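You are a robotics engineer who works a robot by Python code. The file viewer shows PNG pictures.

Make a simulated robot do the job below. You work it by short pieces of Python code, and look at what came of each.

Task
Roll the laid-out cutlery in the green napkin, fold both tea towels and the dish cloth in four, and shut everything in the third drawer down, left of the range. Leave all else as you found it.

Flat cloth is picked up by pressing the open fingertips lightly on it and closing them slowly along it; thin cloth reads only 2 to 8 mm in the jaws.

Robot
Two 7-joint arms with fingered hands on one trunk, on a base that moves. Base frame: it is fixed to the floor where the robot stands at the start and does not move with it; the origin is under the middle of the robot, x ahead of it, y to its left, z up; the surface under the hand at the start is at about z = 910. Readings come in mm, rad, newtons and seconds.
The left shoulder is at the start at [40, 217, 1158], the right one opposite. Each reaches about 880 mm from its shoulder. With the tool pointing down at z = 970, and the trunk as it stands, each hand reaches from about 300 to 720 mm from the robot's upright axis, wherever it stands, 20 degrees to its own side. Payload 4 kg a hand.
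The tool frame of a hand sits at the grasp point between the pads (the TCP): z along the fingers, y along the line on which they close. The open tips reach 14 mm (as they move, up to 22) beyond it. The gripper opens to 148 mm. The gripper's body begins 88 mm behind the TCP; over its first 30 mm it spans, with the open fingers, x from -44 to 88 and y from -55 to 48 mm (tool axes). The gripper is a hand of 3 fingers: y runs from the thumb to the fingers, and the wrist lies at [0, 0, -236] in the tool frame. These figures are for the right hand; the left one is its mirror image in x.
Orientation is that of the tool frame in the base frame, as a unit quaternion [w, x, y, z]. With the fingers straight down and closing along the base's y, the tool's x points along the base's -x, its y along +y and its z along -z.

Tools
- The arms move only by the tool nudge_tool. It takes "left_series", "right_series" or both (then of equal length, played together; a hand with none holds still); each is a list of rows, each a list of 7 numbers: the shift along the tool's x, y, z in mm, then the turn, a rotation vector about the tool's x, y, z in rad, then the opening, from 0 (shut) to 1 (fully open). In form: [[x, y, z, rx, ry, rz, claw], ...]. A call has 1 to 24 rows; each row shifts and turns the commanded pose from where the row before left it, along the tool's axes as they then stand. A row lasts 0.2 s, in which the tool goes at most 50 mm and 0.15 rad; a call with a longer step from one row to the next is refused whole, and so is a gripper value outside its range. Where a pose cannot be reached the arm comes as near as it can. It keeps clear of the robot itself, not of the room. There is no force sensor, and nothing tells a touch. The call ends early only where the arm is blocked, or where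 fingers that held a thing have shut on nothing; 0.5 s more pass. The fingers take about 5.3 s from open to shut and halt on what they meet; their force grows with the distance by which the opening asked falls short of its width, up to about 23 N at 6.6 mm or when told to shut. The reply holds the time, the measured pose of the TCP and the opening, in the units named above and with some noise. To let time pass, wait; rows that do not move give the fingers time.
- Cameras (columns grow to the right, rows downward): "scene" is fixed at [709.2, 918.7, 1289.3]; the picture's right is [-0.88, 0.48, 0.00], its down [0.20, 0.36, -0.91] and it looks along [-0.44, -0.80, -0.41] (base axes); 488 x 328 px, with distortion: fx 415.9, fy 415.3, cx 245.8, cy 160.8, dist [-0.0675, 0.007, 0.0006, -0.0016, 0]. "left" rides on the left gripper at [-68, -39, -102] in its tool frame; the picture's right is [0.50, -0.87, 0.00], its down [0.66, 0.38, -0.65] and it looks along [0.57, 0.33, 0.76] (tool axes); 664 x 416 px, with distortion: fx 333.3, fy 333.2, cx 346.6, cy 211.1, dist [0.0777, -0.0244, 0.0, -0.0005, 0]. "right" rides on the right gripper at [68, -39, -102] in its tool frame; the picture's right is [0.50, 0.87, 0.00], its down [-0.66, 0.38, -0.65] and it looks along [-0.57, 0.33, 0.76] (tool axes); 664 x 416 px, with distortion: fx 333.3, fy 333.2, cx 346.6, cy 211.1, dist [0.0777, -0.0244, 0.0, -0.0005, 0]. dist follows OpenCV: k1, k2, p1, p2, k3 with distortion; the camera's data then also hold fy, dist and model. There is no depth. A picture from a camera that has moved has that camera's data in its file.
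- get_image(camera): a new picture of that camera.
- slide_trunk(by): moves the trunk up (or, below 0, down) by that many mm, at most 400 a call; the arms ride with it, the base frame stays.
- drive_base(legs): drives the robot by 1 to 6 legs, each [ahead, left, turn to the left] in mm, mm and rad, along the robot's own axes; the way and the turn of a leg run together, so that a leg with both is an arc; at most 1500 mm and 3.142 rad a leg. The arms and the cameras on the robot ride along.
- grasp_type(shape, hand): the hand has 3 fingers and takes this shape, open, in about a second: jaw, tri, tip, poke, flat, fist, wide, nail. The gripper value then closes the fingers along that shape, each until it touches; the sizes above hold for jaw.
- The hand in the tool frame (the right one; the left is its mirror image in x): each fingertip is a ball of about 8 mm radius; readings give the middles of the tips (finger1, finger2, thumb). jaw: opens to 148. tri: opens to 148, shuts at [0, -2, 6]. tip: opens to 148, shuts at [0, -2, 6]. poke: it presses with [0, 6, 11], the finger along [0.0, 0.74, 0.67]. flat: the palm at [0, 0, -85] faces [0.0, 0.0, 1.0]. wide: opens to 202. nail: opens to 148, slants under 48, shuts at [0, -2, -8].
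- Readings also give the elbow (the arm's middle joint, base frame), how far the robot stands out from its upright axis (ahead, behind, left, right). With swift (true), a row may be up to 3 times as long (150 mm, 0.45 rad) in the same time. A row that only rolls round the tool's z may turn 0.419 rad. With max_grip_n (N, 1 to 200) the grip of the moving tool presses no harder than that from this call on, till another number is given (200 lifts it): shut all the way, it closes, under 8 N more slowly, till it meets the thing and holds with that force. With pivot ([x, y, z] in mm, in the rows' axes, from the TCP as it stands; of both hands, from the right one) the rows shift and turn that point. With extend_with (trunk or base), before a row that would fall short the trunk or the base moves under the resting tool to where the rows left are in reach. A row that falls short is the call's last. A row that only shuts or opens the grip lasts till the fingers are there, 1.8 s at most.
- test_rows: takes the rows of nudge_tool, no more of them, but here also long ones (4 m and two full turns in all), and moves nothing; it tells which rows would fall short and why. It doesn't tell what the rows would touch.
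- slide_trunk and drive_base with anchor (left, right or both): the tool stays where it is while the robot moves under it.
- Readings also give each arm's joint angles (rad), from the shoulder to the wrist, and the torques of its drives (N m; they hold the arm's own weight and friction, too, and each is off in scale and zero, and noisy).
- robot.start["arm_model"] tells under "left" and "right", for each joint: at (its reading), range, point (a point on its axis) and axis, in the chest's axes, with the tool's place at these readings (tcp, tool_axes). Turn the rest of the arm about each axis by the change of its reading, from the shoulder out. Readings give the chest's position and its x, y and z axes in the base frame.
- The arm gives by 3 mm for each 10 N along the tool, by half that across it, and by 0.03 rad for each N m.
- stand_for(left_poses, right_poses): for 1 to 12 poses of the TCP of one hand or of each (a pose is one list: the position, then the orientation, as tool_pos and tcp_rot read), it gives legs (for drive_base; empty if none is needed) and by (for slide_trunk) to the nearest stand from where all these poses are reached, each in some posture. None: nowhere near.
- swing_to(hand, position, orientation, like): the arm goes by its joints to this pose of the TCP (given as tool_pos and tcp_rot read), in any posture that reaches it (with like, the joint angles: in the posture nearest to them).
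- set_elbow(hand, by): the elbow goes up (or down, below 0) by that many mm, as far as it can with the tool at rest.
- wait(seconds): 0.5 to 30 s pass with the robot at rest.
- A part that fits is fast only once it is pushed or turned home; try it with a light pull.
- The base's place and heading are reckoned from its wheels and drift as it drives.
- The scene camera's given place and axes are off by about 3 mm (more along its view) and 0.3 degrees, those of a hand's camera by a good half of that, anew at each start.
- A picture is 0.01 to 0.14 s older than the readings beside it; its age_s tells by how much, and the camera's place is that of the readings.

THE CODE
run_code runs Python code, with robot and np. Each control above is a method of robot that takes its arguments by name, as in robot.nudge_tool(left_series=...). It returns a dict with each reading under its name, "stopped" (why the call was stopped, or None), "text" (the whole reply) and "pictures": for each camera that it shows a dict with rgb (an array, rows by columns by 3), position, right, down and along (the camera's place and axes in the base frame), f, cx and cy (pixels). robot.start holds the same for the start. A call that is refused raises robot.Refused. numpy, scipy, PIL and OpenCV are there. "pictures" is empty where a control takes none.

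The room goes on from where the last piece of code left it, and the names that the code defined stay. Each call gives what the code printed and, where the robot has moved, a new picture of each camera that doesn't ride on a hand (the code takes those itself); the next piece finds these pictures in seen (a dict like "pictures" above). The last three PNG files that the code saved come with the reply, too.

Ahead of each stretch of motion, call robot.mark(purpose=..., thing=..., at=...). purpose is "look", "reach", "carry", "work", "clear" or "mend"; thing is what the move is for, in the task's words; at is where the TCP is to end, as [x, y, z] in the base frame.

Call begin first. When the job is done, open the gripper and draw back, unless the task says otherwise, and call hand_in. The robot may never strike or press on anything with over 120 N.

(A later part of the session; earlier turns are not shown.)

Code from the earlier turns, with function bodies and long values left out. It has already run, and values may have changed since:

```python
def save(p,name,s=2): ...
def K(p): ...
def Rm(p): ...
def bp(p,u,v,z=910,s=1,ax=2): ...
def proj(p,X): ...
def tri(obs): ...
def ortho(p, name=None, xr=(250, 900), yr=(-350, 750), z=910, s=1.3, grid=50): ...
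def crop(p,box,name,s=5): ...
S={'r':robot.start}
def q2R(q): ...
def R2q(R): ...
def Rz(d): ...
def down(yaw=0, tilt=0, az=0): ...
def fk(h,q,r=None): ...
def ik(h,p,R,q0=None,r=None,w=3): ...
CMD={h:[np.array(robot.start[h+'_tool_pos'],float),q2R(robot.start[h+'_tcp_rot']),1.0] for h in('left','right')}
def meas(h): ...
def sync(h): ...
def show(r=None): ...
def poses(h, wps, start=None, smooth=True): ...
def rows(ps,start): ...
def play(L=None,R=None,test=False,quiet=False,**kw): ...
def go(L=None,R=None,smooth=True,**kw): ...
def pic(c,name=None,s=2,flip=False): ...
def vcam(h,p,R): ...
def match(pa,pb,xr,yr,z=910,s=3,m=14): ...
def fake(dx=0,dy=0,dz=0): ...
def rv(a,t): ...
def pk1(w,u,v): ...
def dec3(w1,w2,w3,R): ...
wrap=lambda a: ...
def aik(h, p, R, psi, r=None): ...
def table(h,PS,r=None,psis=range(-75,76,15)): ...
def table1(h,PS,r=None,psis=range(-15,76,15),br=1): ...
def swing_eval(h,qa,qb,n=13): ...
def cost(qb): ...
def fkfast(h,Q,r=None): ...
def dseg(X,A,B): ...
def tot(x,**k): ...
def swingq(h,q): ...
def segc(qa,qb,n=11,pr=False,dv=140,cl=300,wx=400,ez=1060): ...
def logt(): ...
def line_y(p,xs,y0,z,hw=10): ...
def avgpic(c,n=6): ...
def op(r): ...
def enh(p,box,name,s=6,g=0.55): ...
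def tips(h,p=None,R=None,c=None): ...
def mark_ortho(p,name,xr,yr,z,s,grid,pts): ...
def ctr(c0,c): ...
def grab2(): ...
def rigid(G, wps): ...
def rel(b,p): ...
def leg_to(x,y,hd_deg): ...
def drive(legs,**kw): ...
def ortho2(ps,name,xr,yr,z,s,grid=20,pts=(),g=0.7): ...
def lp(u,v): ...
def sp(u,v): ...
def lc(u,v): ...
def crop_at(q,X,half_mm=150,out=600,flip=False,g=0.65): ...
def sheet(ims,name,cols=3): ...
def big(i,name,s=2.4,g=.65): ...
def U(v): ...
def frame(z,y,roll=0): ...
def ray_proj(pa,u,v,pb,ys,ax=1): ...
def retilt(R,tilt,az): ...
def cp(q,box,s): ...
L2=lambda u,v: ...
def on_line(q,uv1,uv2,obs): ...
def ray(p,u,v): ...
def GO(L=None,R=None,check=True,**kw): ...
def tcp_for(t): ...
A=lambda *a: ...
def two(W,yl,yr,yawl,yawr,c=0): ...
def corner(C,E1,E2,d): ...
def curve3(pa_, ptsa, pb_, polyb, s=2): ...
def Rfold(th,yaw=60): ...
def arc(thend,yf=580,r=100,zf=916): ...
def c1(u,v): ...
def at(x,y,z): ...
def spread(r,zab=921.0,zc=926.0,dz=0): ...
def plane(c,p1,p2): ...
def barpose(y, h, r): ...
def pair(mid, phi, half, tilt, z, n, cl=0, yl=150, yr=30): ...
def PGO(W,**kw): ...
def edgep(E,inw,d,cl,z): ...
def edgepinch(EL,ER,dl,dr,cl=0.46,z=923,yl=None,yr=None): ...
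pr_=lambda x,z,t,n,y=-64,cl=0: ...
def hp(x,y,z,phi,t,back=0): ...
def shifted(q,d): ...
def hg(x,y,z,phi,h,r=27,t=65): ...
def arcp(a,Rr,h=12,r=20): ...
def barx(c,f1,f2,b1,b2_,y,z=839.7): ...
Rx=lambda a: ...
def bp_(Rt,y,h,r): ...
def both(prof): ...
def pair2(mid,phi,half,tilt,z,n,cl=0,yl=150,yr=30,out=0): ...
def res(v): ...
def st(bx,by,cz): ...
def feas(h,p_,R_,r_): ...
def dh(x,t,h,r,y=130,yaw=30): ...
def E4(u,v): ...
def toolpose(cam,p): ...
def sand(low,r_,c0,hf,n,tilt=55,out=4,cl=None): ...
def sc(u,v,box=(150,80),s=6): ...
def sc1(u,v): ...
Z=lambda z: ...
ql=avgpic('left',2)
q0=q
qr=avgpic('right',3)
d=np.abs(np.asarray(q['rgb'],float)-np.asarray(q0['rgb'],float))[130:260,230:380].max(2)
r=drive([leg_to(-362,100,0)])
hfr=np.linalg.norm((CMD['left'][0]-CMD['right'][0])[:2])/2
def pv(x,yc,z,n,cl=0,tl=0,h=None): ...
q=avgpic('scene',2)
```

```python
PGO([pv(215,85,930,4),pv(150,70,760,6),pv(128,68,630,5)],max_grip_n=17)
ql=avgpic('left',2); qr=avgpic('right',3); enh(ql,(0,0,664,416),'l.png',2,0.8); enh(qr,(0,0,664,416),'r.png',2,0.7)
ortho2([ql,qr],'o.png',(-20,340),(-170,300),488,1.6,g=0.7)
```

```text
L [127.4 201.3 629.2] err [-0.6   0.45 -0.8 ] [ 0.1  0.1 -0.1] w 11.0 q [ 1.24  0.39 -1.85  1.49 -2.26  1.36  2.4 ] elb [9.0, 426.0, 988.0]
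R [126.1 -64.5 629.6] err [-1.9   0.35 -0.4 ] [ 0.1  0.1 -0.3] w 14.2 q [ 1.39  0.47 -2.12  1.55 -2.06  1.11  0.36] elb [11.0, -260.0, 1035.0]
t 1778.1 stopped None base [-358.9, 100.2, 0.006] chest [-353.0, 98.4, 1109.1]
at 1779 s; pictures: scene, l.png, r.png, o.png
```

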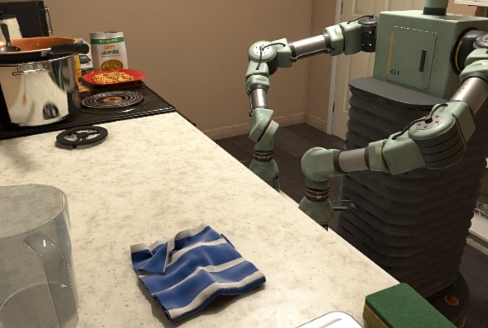

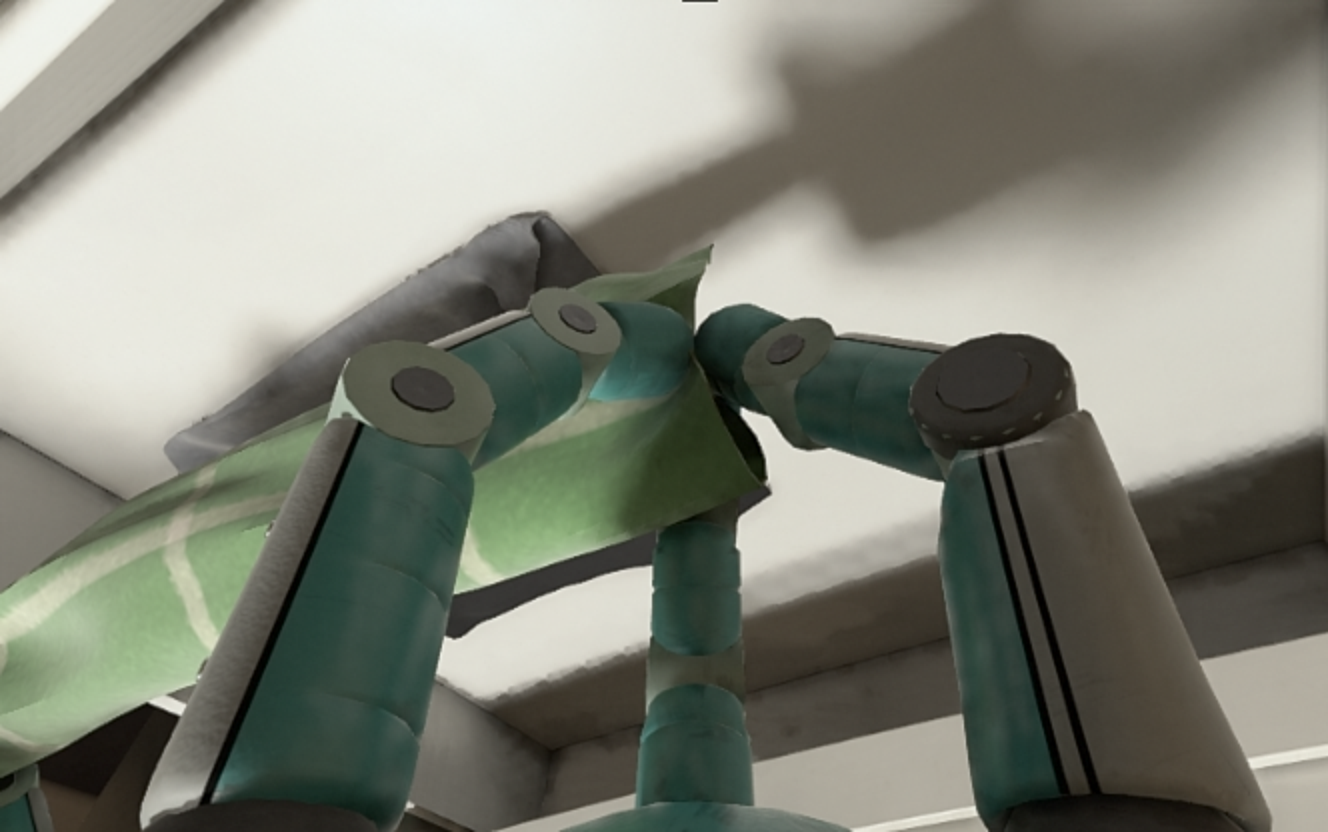

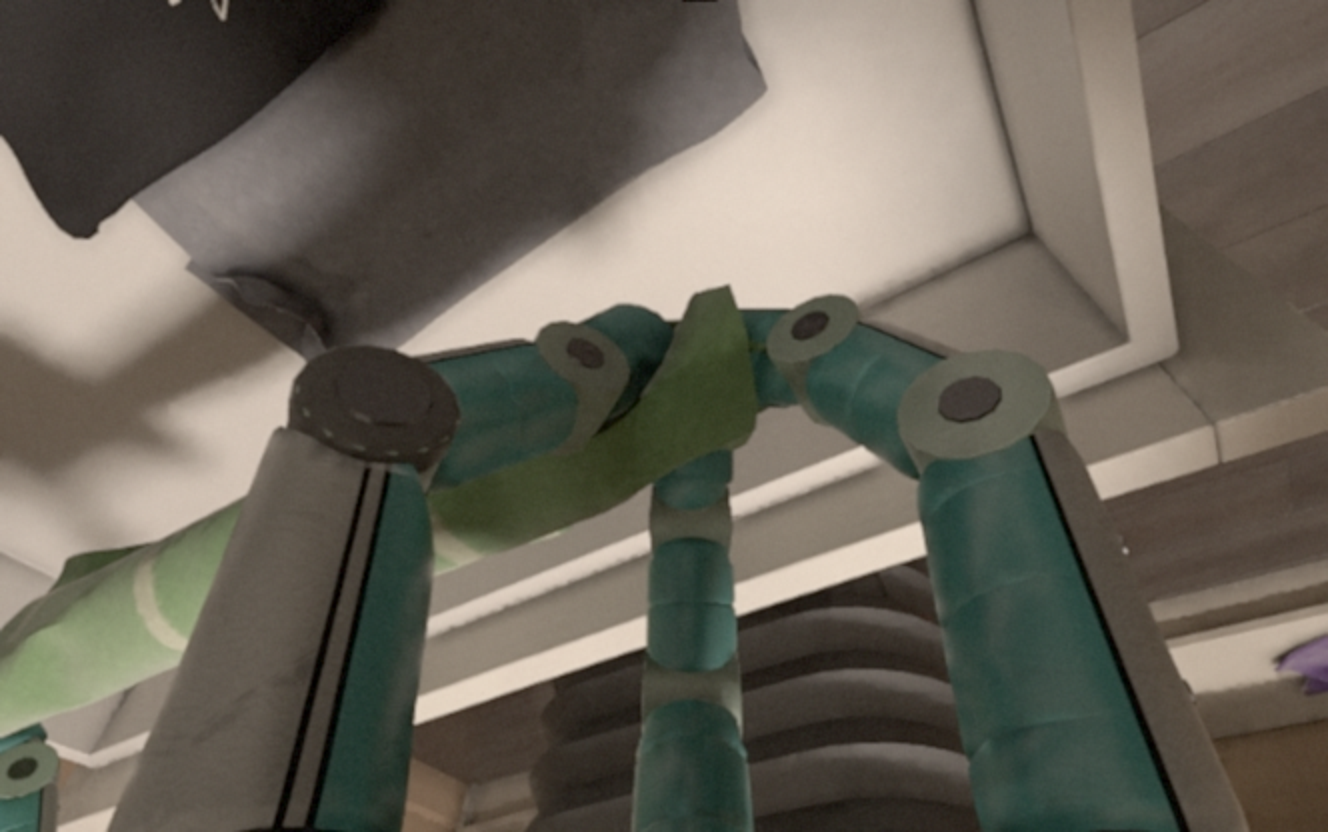

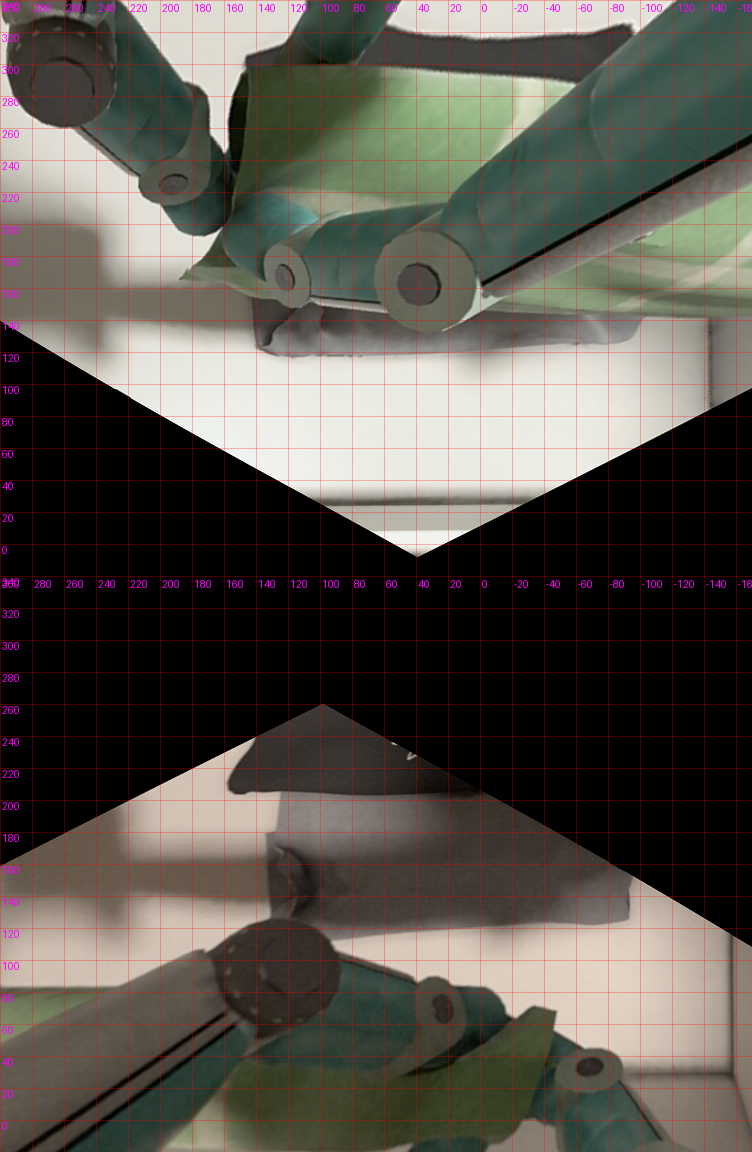

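```python
PGO([pv(141,68,570,3,tl=-2),pv(134,68,552,2,tl=-3),pv(116,68,538,3,tl=-4),pv(99,68,523,3,tl=-4),pv(90,68,511,3,tl=-4),pv(93,68,503,3,tl=-4)],max_grip_n=17)
ql=avgpic('left',2); qr=avgpic('right',3); enh(ql,(0,0,664,416),'l.png',2,0.8); enh(qr,(0,0,664,416),'r.png',2,0.7)
```

```text
L [ 94.2 201.1 503. ] err [1.2  0.25 0.  ] [ 0.2 -0.1  0.2] w 11.0 q [ 1.    0.27 -1.87  1.15 -2.22  1.18  2.31] elb [-21.0, 385.0, 908.0]
R [ 92.6 -64.2 503.2] err [-0.4   0.65  0.2 ] [ 0.  -0.   0.1] w 14.2 q [ 1.12  0.35 -2.13  1.22 -1.99  0.95  0.26] elb [-9.0, -220.0, 943.0]
t 1783.2 stopped None base [-358.9, 100.2, 0.006] chest [-353.5, 98.4, 1108.7]
at 1784 s; pictures: scene, l.png, r.png
```

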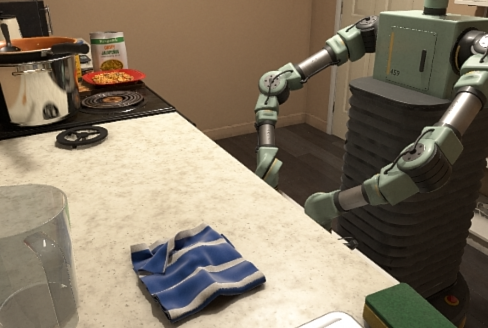

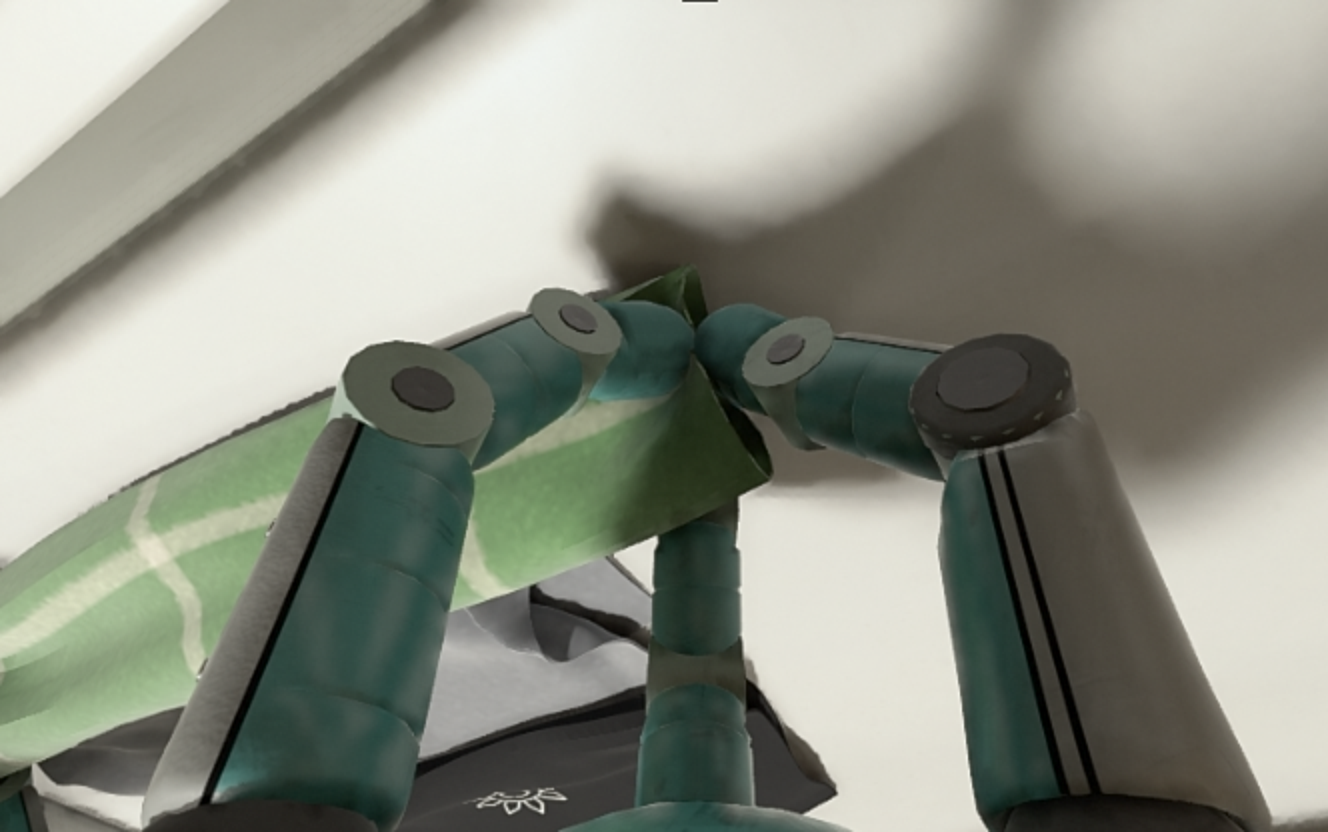

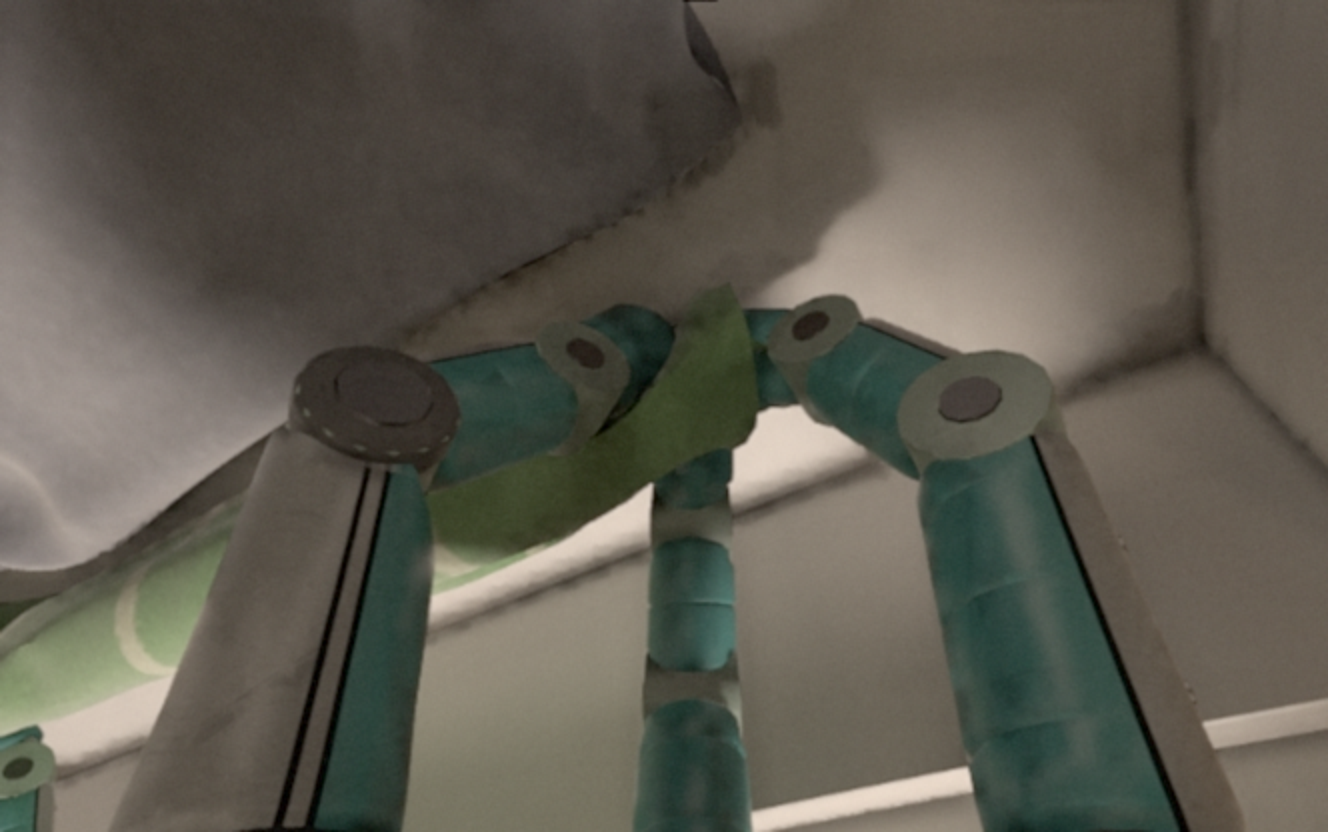

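```python
robot.mark(purpose='clear',thing='cutlery rolled in the green napkin',at=[130,70,660])
RL,RR=down(180,-4,0),down(120,-4,0)
GO(L=[(A(95,207,504),RL,0.3,8),(A(96,224,509),RL,0.36,3),(A(98,230,545),RL,0.36,3),(A(125,225,660),down(175,5,0),0.36,4)],
   R=[(A(94,-67,504),RR,0.3,8),(A(96,-73,509),RR,0.36,3),(A(98,-76,545),RR,0.36,3),(A(125,-50,660),down(110,5,0),0.36,4)])
ql=avgpic('left',3); qr=avgpic('right',4); enh(ql,(0,0,664,416),'l.png',2,0.8); enh(qr,(0,0,664,416),'r.png',2,0.7)
ortho2([ql,qr],'o.png',(0,340),(-170,300),496,1.8,g=0.7)
```

```text
L [126.2 225.6 659.7] err [ 1.2  0.6 -0.3] [-0.1 -0.2 -0.1] w 52.6 q [ 1.31  0.48 -1.9   1.68 -2.35  1.34  2.44] elb [4.0, 460.0, 1016.0]
R [125.1 -49.3 660.2] err [0.1 0.7 0.2] [0.1 0.  0.1] w 52.6 q [ 1.44  0.48 -2.11  1.7  -2.21  1.15  0.7 ] elb [12.0, -265.0, 1054.0]
t 1788.5 stopped None base [-358.9, 100.2, 0.006] chest [-353.2, 98.6, 1110.7]
at 1789 s; pictures: scene, l.png, r.png, o.png
```

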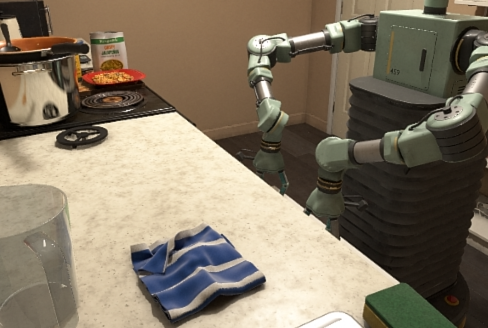

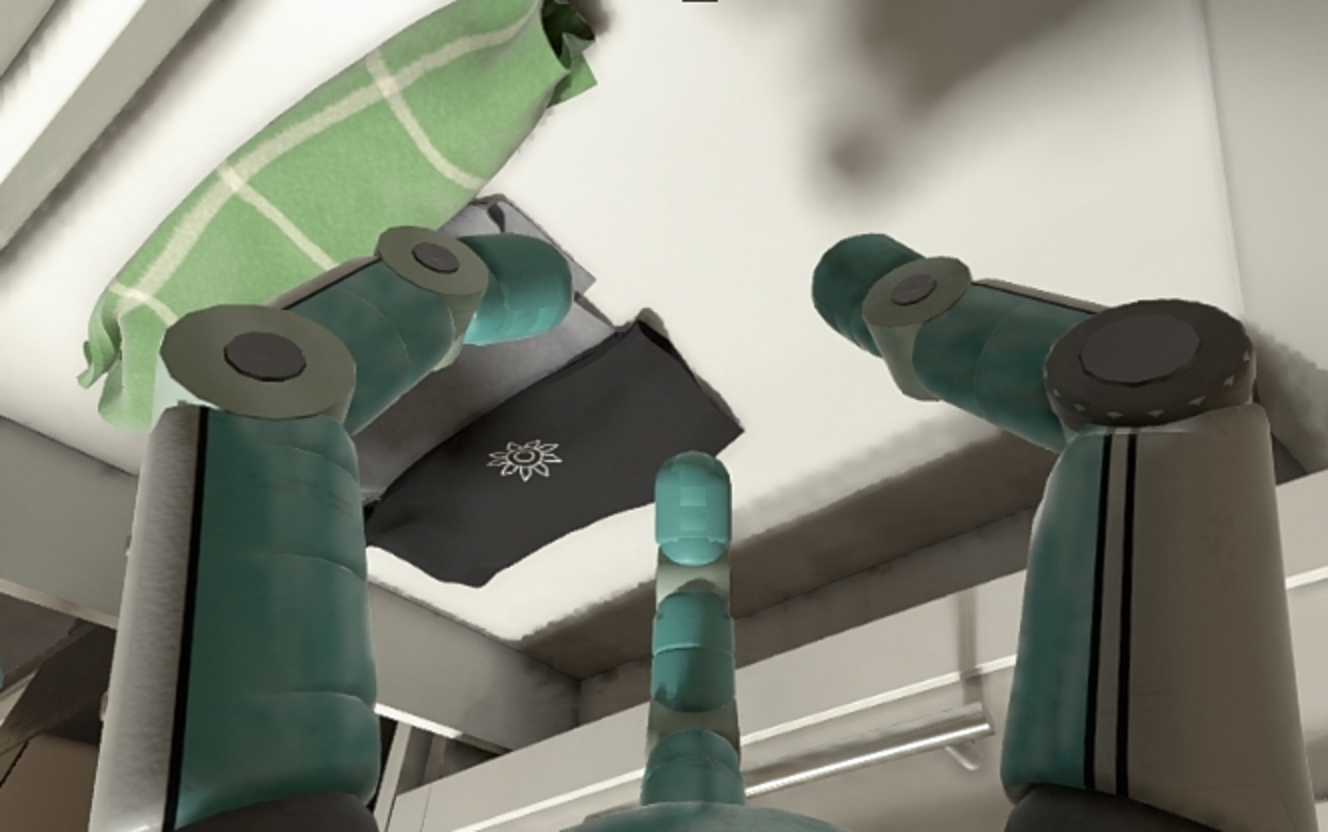

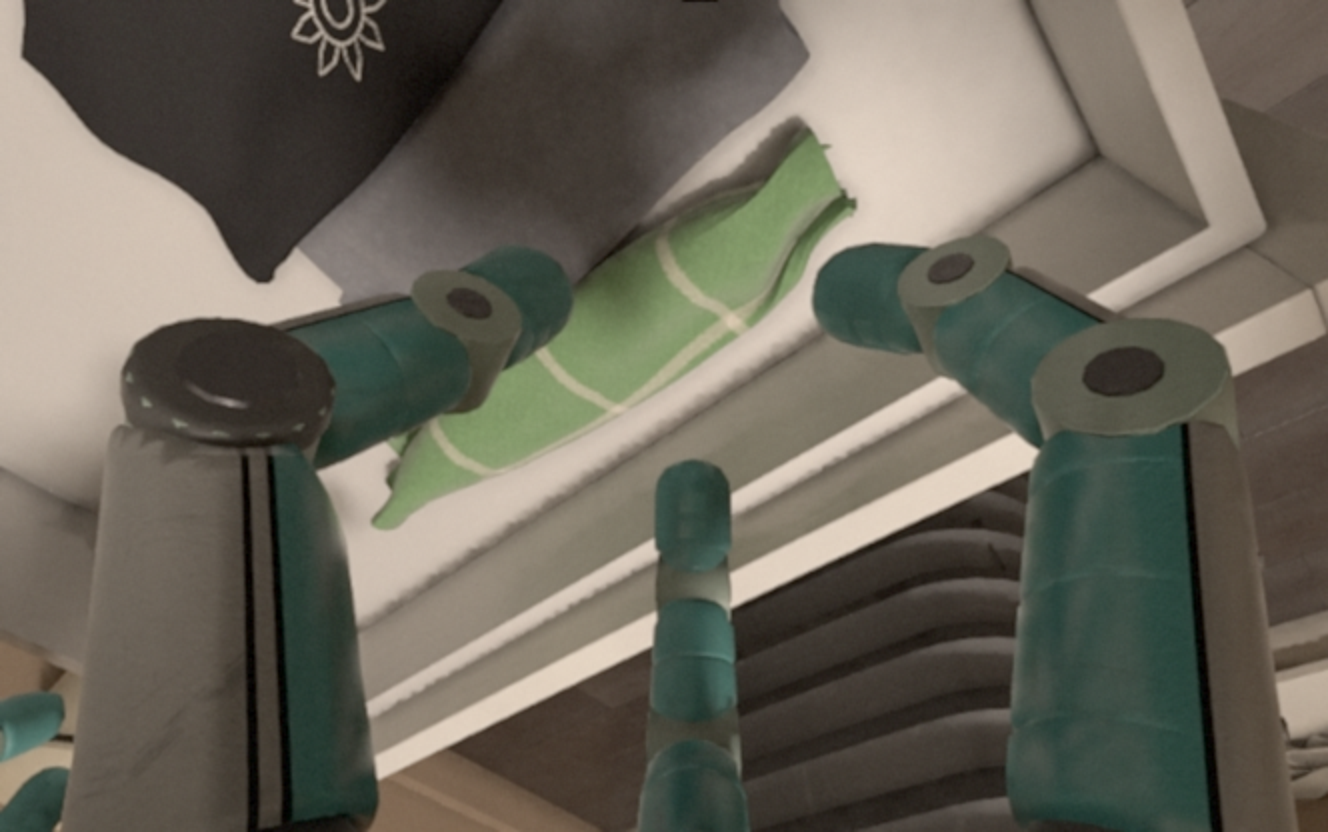

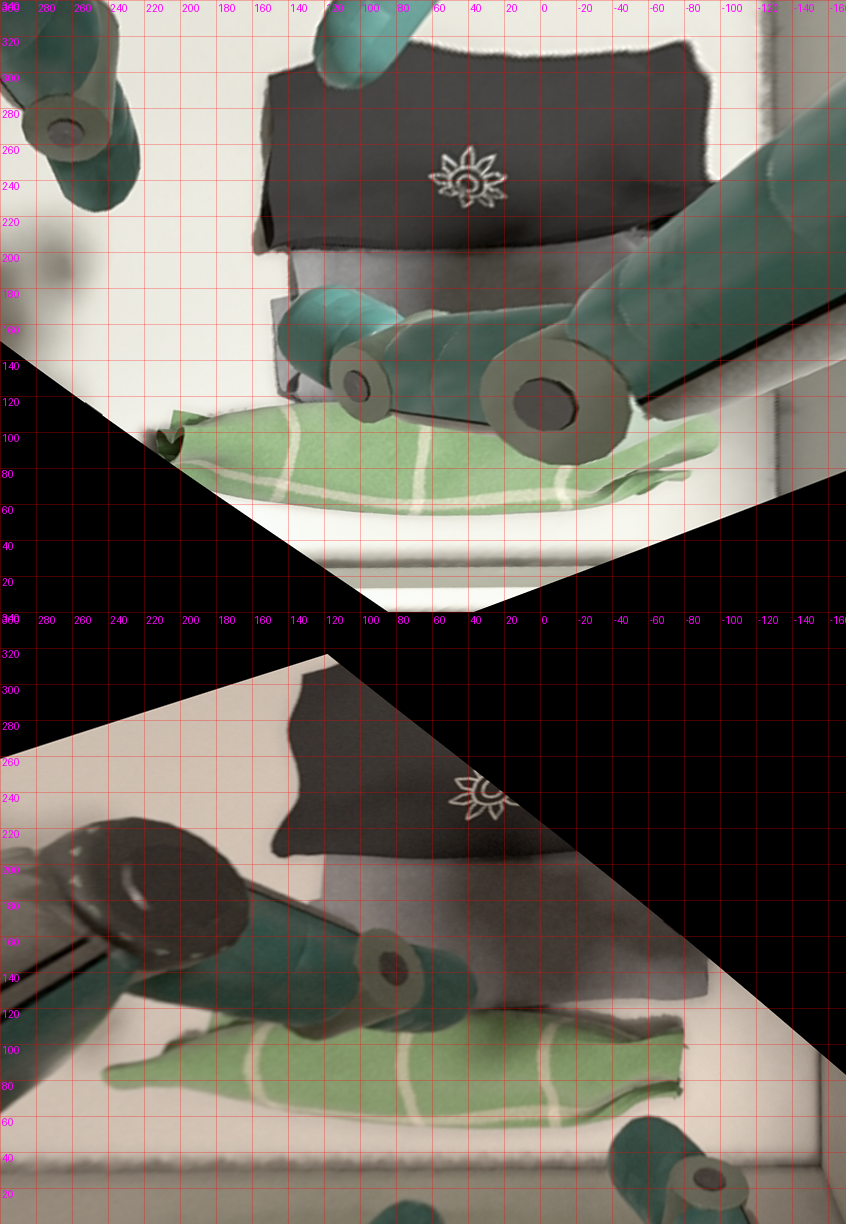

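```python
q=avgpic('scene',4)
def s8(u,v,z): return np.round(bp(q,110+(u+.5)/8-.5,205+(v+.5)/8-.5,z)[:2]).tolist()
print('near-right top',s8(755,138,922),'lower near-right',s8(895,232,916),'near-left',s8(1240,580,920),'far-left',s8(490,925,914),'far-right',s8(163,325,920))
def slideL(x,y,tilt,yaw,r_=48,zb=915.5):
    Rt=down(yaw,tilt,0); t=np.radians(tilt)
    return A(x-6*np.sin(t)+0.5*r_*np.cos(t),y,zb+8+6*np.cos(t)+0.5*r_*np.sin(t)),Rt
for bx,by in ((-300,330),(-315,300)):
  for cz in (900,960,1020,1109):
    s_=st(bx,by,cz); o={}
    for tl in (40,50,58):
        o['s%d'%tl]=[feas('left',*slideL(x,490,tl,yw),s_) is not None for yw in (210,90) for x in (516,341)]
    w=pair2((319,490),0,48,55,921,1,out=12); o['sand']=[feas(h,w[i][0],w[i][1],s_) is not None for i,h in enumerate(('left','right'))]
    w=pair2((300,255),0,48,38,615,1,out=12); o['start']=[feas(h,w[i][0],w[i][1],s_) is not None for i,h in enumerate(('left','right'))]
    w=pair2((165,255),0,48,22,505,1,out=12); o['end']=[feas(h,w[i][0],w[i][1],s_) is not None for i,h in enumerate(('left','right'))]
    print(bx,by,cz,{k:''.join('YN'[not b] for b in v) for k,v in o.items()})
```

```text
near-right top [493.0, 388.0] lower near-right [479.0, 423.0] near-left [475.0, 548.0] far-left [610.0, 555.0] far-right [614.0, 390.0]
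-300 330 900 {'s40': 'NYNY', 's50': 'YYYY', 's58': 'YYYY', 'sand': 'YY', 'start': 'YY', 'end': 'YY'}
-300 330 960 {'s40': 'NYNY', 's50': 'YYYY', 's58': 'YYYY', 'sand': 'YY', 'start': 'YN', 'end': 'YN'}
-300 330 1020 {'s40': 'NYNY', 's50': 'YYYY', 's58': 'YYYY', 'sand': 'YY', 'start': 'YN', 'end': 'YN'}
-300 330 1109 {'s40': 'YYYY', 's50': 'YYYY', 's58': 'YYYY', 'sand': 'NY', 'start': 'NN', 'end': 'NN'}
-315 300 900 {'s40': 'NYNY', 's50': 'NYNY', 's58': 'YYYY', 'sand': 'YY', 'start': 'YY', 'end': 'YY'}
-315 300 960 {'s40': 'NYNY', 's50': 'YYYY', 's58': 'YYYY', 'sand': 'YY', 'start': 'YY', 'end': 'YY'}
-315 300 1020 {'s40': 'NYNY', 's50': 'YYYY', 's58': 'YYYY', 'sand': 'YY', 'start': 'YN', 'end': 'YN'}
-315 300 1109 {'s40': 'NYNY', 's50': 'YYYY', 's58': 'YNYN', 'sand': 'NY', 'start': 'NN', 'end': 'NN'}
at 1789 s; pictures: none, as the robot has not moved
```

```python
robot.mark(purpose='reach',thing='dish cloth',at=[500,490,990])
r=robot.slide_trunk(by=-160,anchor='both'); S['r']=r; print(r.get('cut short')); sync('left'); sync('right')
r=drive([leg_to(-318,300,0)]); print(r.get('cut short'))
CMD['left'][2]=CMD['right'][2]=0.36
pS,RS=slideL(514,490,52,90); print(pS)
WL=[(A(205,460,860),down(135,28,0),0.42,7),(A(300,485,1005),down(105,44,0),0.5,6),(pS+A(-25,0,42),RS,0.54,6)]
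WR=[(A(190,215,850),down(62,25,0),0.36,9),(A(215,290,950),down(30,45,0),0.38,10)]
GO(L=WL,R=WR)
q=avgpic('scene',3); ql=avgpic('left',3); enh(ql,(0,0,664,416),'l.png',2,0.8); qr=avgpic('right',3); enh(qr,(0,0,664,416),'r.png',2,0.7)
ortho2([ql,qr],'o.png',(310,660),(360,600),920,2.2,g=0.7)
```

```text
None
L [167.9 420.9 660.3] err [0. 0. 0.] [0. 0. 0.] w 52.6 q [ 1.62  0.55 -1.82  1.89 -2.16  1.58  2.37] elb [50.0, 677.0, 961.0]
R [165.7 146.4 660.9] err [0. 0. 0.] [0. 0. 0.] w 52.6 q [ 1.78  0.56 -2.05  1.9  -1.99  1.35  0.6 ] elb [41.0, -93.0, 1005.0]
t 1793.6 stopped None base [-317.4, 297.1, -0.004] chest [-312.8, 295.9, 951.0]
None
[524.05 490.   946.11]
L [498.5 489.  987.8] err [-0.55 -1.   -0.31] [-0.  -0.3 -0.2] w 79.2 q [ 1.97  0.32 -1.83  0.84 -2.    1.1   0.34] elb [55.0, 597.0, 1082.0]
R [215.7 289.7 949.5] err [ 0.7 -0.3 -0.5] [-0.1  0.2 -0.1] w 55.2 q [ 2.15  0.26 -1.69  1.94 -2.38  1.78  2.19] elb [24.0, 12.0, 1146.0]
t 1798.7 stopped None base [-317.4, 297.1, -0.005] chest [-312.8, 295.7, 950.2]
at 1799 s; pictures: scene, l.png, r.png, o.png
```

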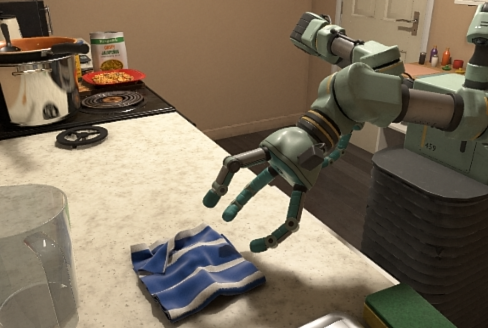

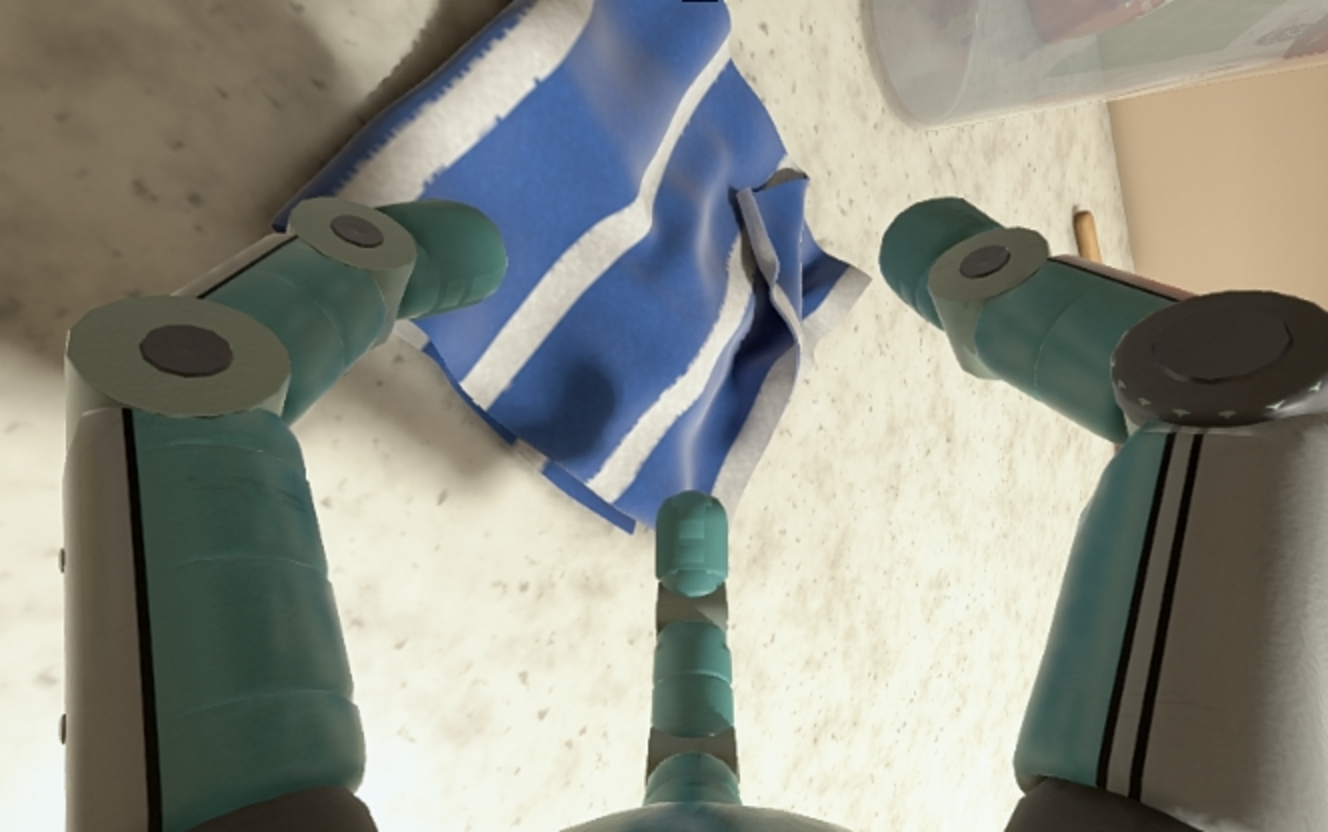

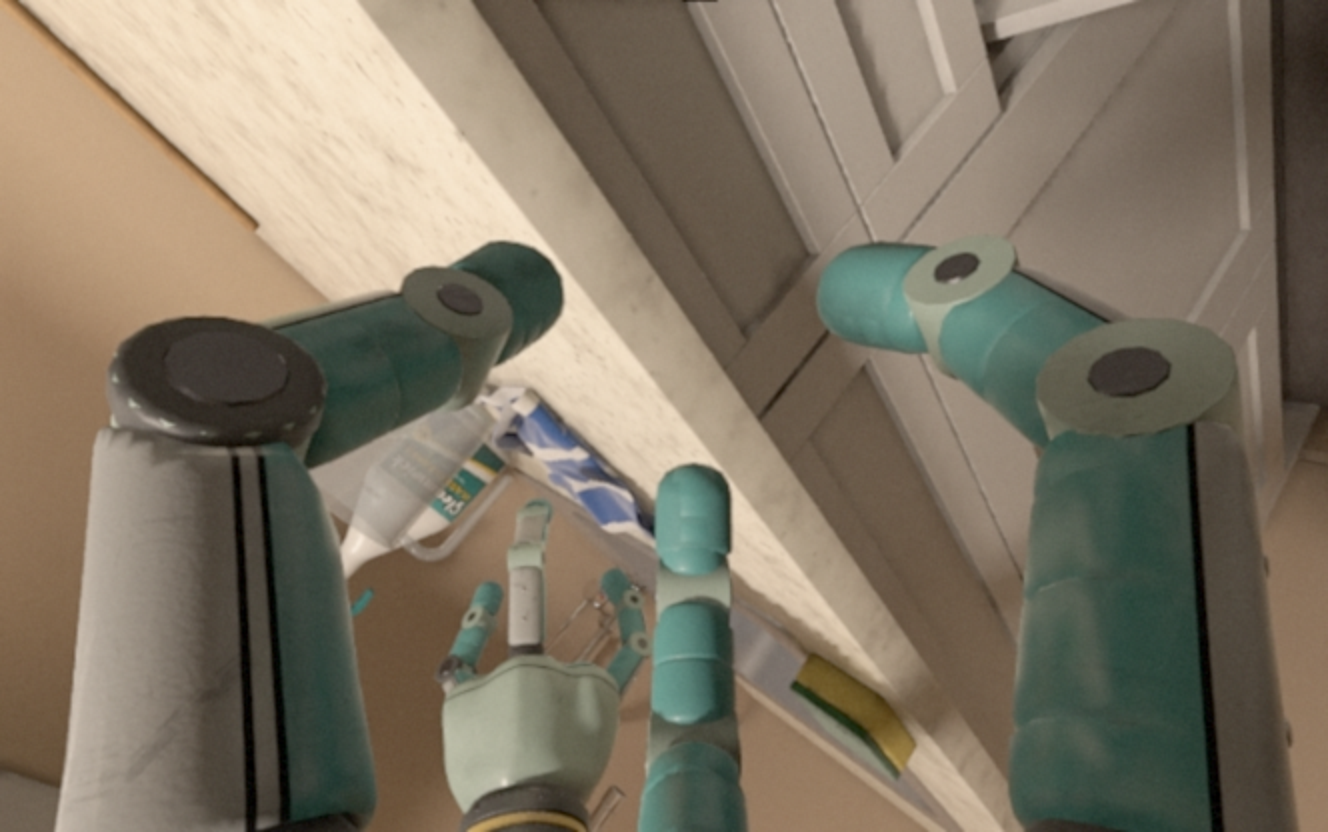

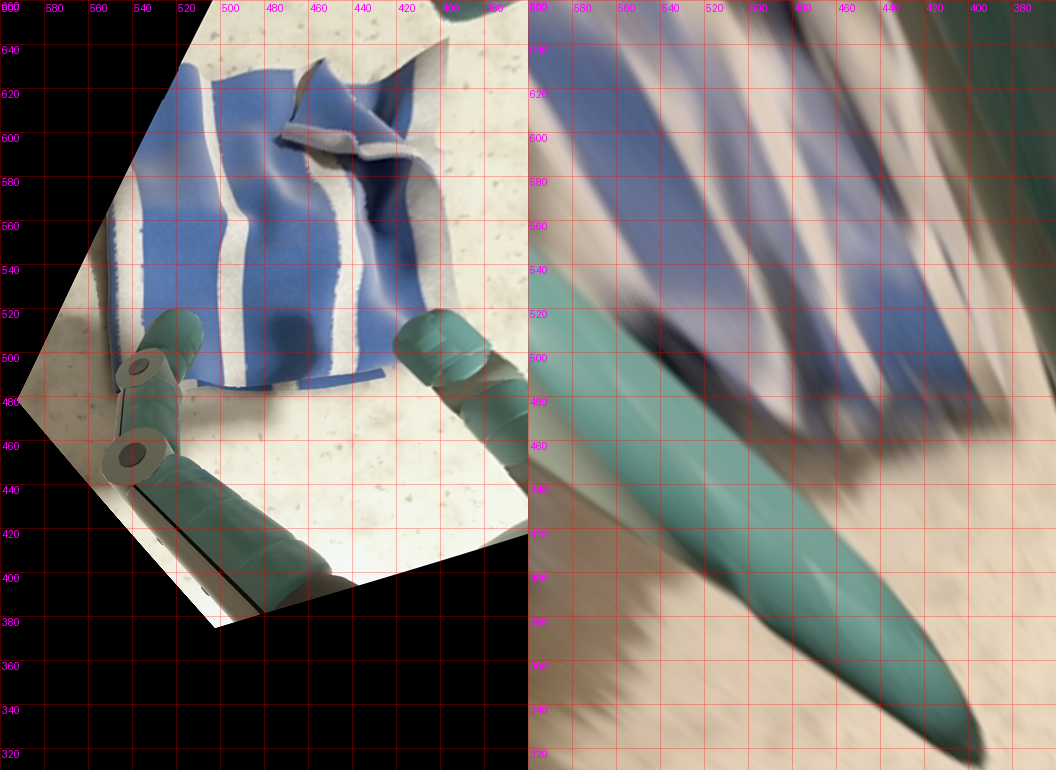

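```python
print('edge',np.round(bp(qr,400,48,912,2)),np.round(bp(qr,620,330,912,2)),np.round(bp(qr,860,645,912,2)))
pS,RS=slideL(521,487,52,90)
GO(L=[(pS+A(-3,0,16),RS,0.54,3),(pS,RS,0.54,4)])
robot.mark(purpose='work',thing='dish cloth',at=(pS+A(-178,0,0)).round().tolist())
GO(L=[(pS+A(-45,0,0),RS,0.54,6)])
q=avgpic('scene',2); ql=avgpic('left',2); enh(ql,(0,0,664,416),'l.png',2,0.8); enh(q,(110,170,330,328),'s.png',6,0.8)
```

```text
edge [327. 222. 912.] [325. 325. 912.] [325. 568. 912.]
L [530.  486.8 947. ] err [-1.05 -0.2   0.89] [-0.  -0.3 -0.1] w 79.2 q [ 1.86  0.22 -1.8   0.61 -1.95  1.02  0.23] elb [73.0, 562.0, 1048.0]
R [215.6 289.5 949. ] err [ 0.6 -0.5 -1. ] [-0.1  0.2 -0.1] w 55.2 q [ 2.15  0.26 -1.69  1.94 -2.38  1.78  2.19] elb [24.0, 12.0, 1146.0]
t 1801.3 stopped None base [-317.4, 297.1, -0.005] chest [-312.7, 295.7, 950.2]
L [485.3 486.8 946.7] err [-0.75 -0.2   0.59] [-0.  -0.3 -0.1] w 79.2 q [ 1.95  0.39 -1.87  1.05 -2.1   1.06  0.54] elb [51.0, 624.0, 1071.0]
R [215.7 289.6 948.9] err [ 0.7 -0.4 -1.1] [-0.1  0.2 -0.1] w 55.2 q [ 2.15  0.26 -1.69  1.94 -2.38  1.78  2.19] elb [24.0, 12.0, 1146.0]
t 1803.7 stopped None base [-317.4, 297.1, -0.005] chest [-312.8, 295.8, 950.2]
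at 1804 s; pictures: scene, l.png, s.png
```

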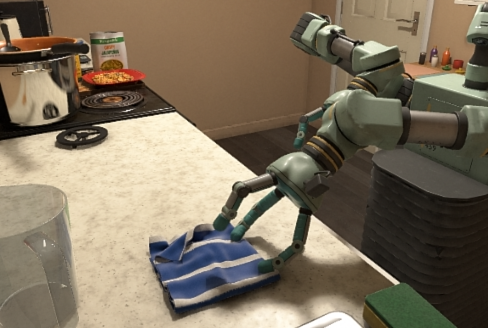

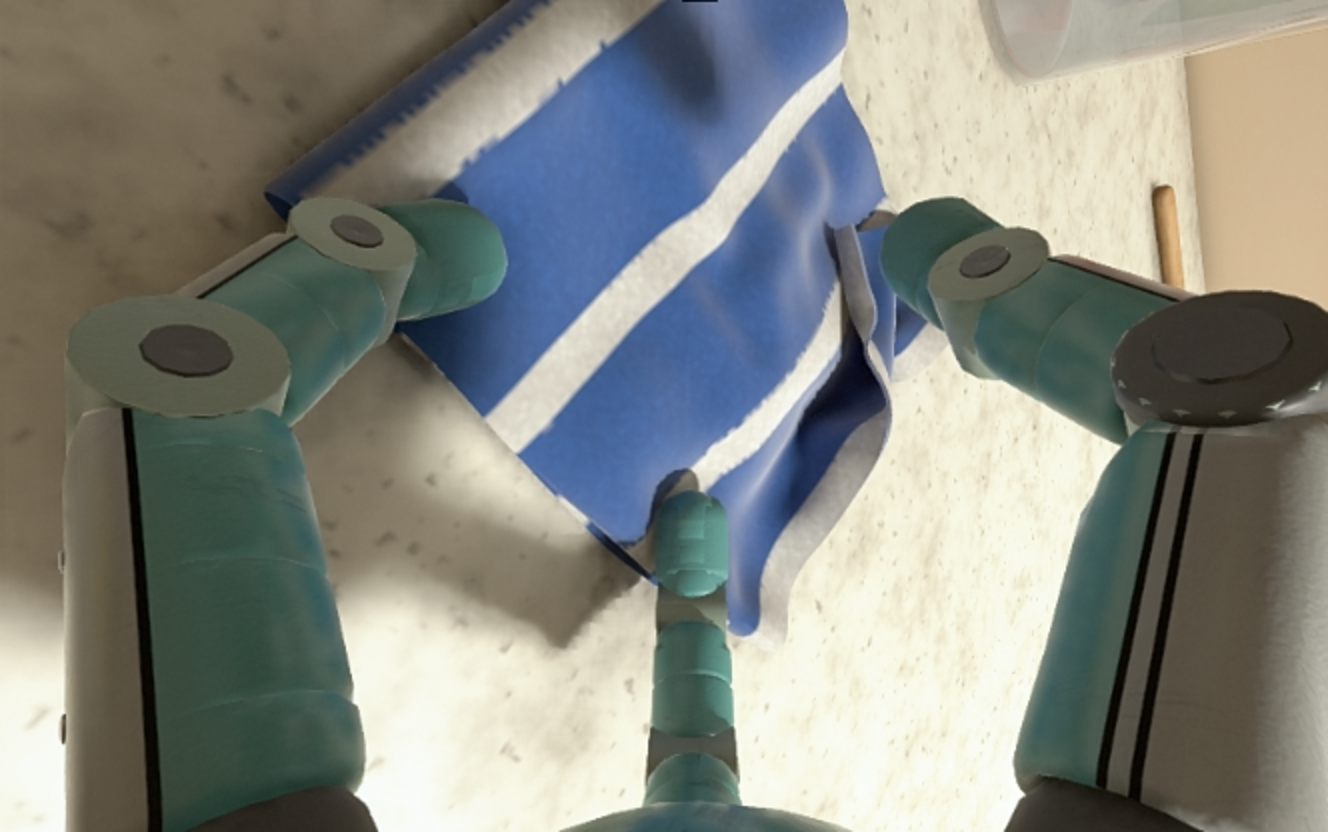

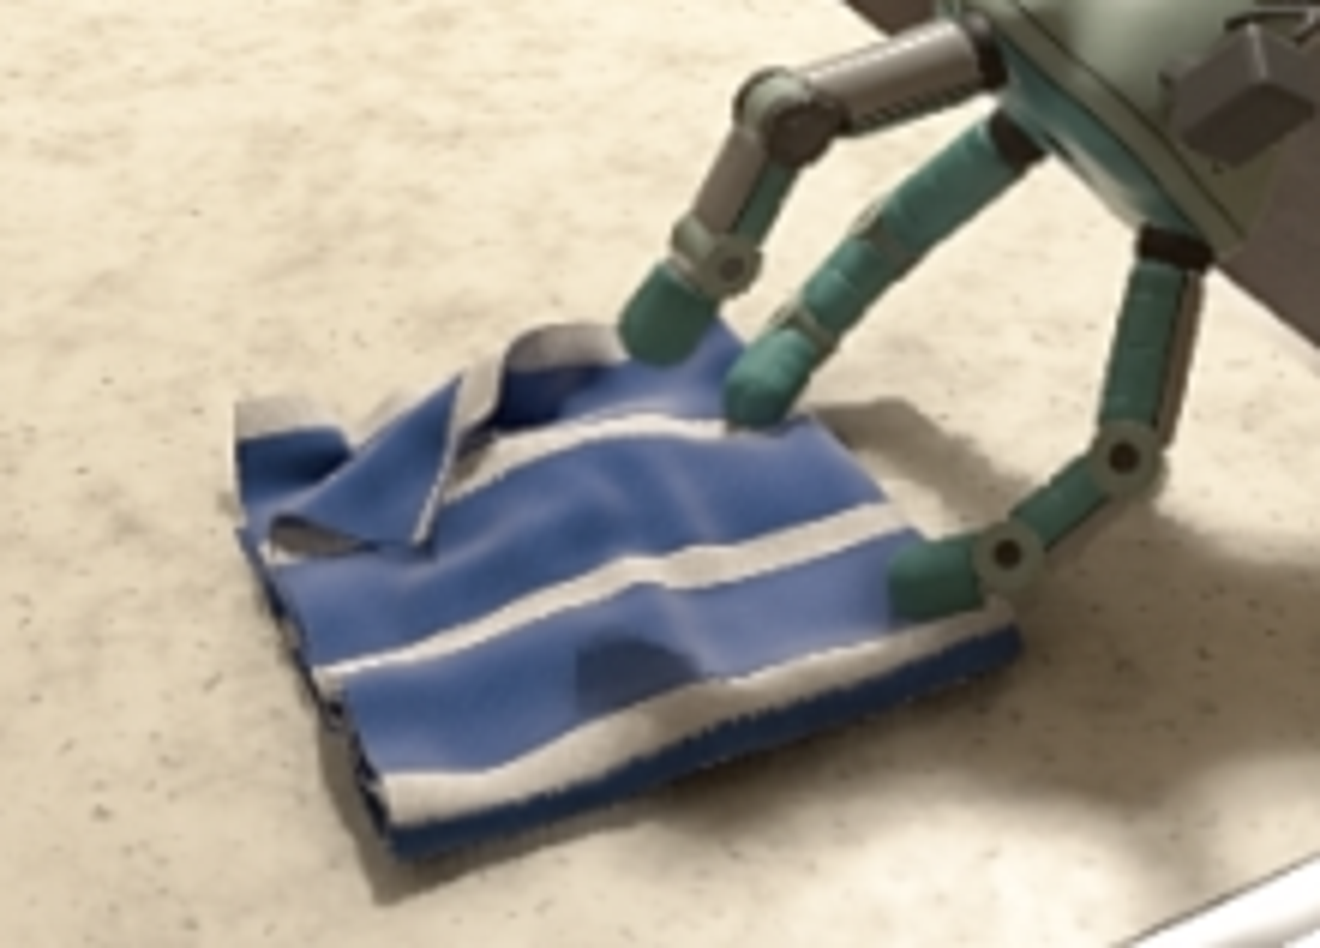

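```python
GO(L=[(pS+A(-172,0,0),RS,0.54,13)])
q=avgpic('scene',2); ql=avgpic('left',2); enh(ql,(0,0,664,416),'l.png',2,0.8); enh(q,(190,150,400,300),'s.png',6,0.8)
qr=avgpic('right',3); enh(qr,(0,0,664,416),'r.png',2,0.7)
```

```text
L [358.8 486.6 946.1] err [-0.25 -0.4  -0.01] [-0.  -0.3 -0.1] w 79.2 q [ 2.13  0.63 -1.96  1.73 -2.35  1.25  0.93] elb [-7.0, 704.0, 1107.0]
R [215.7 289.9 948.9] err [ 0.7 -0.1 -1.1] [-0.1  0.2 -0.1] w 55.2 q [ 2.15  0.26 -1.69  1.94 -2.38  1.78  2.19] elb [25.0, 12.0, 1146.0]
t 1806.8 stopped None base [-317.4, 297.1, -0.005] chest [-313.2, 296.0, 950.3]
at 1807 s; pictures: scene, l.png, s.png, r.png
```

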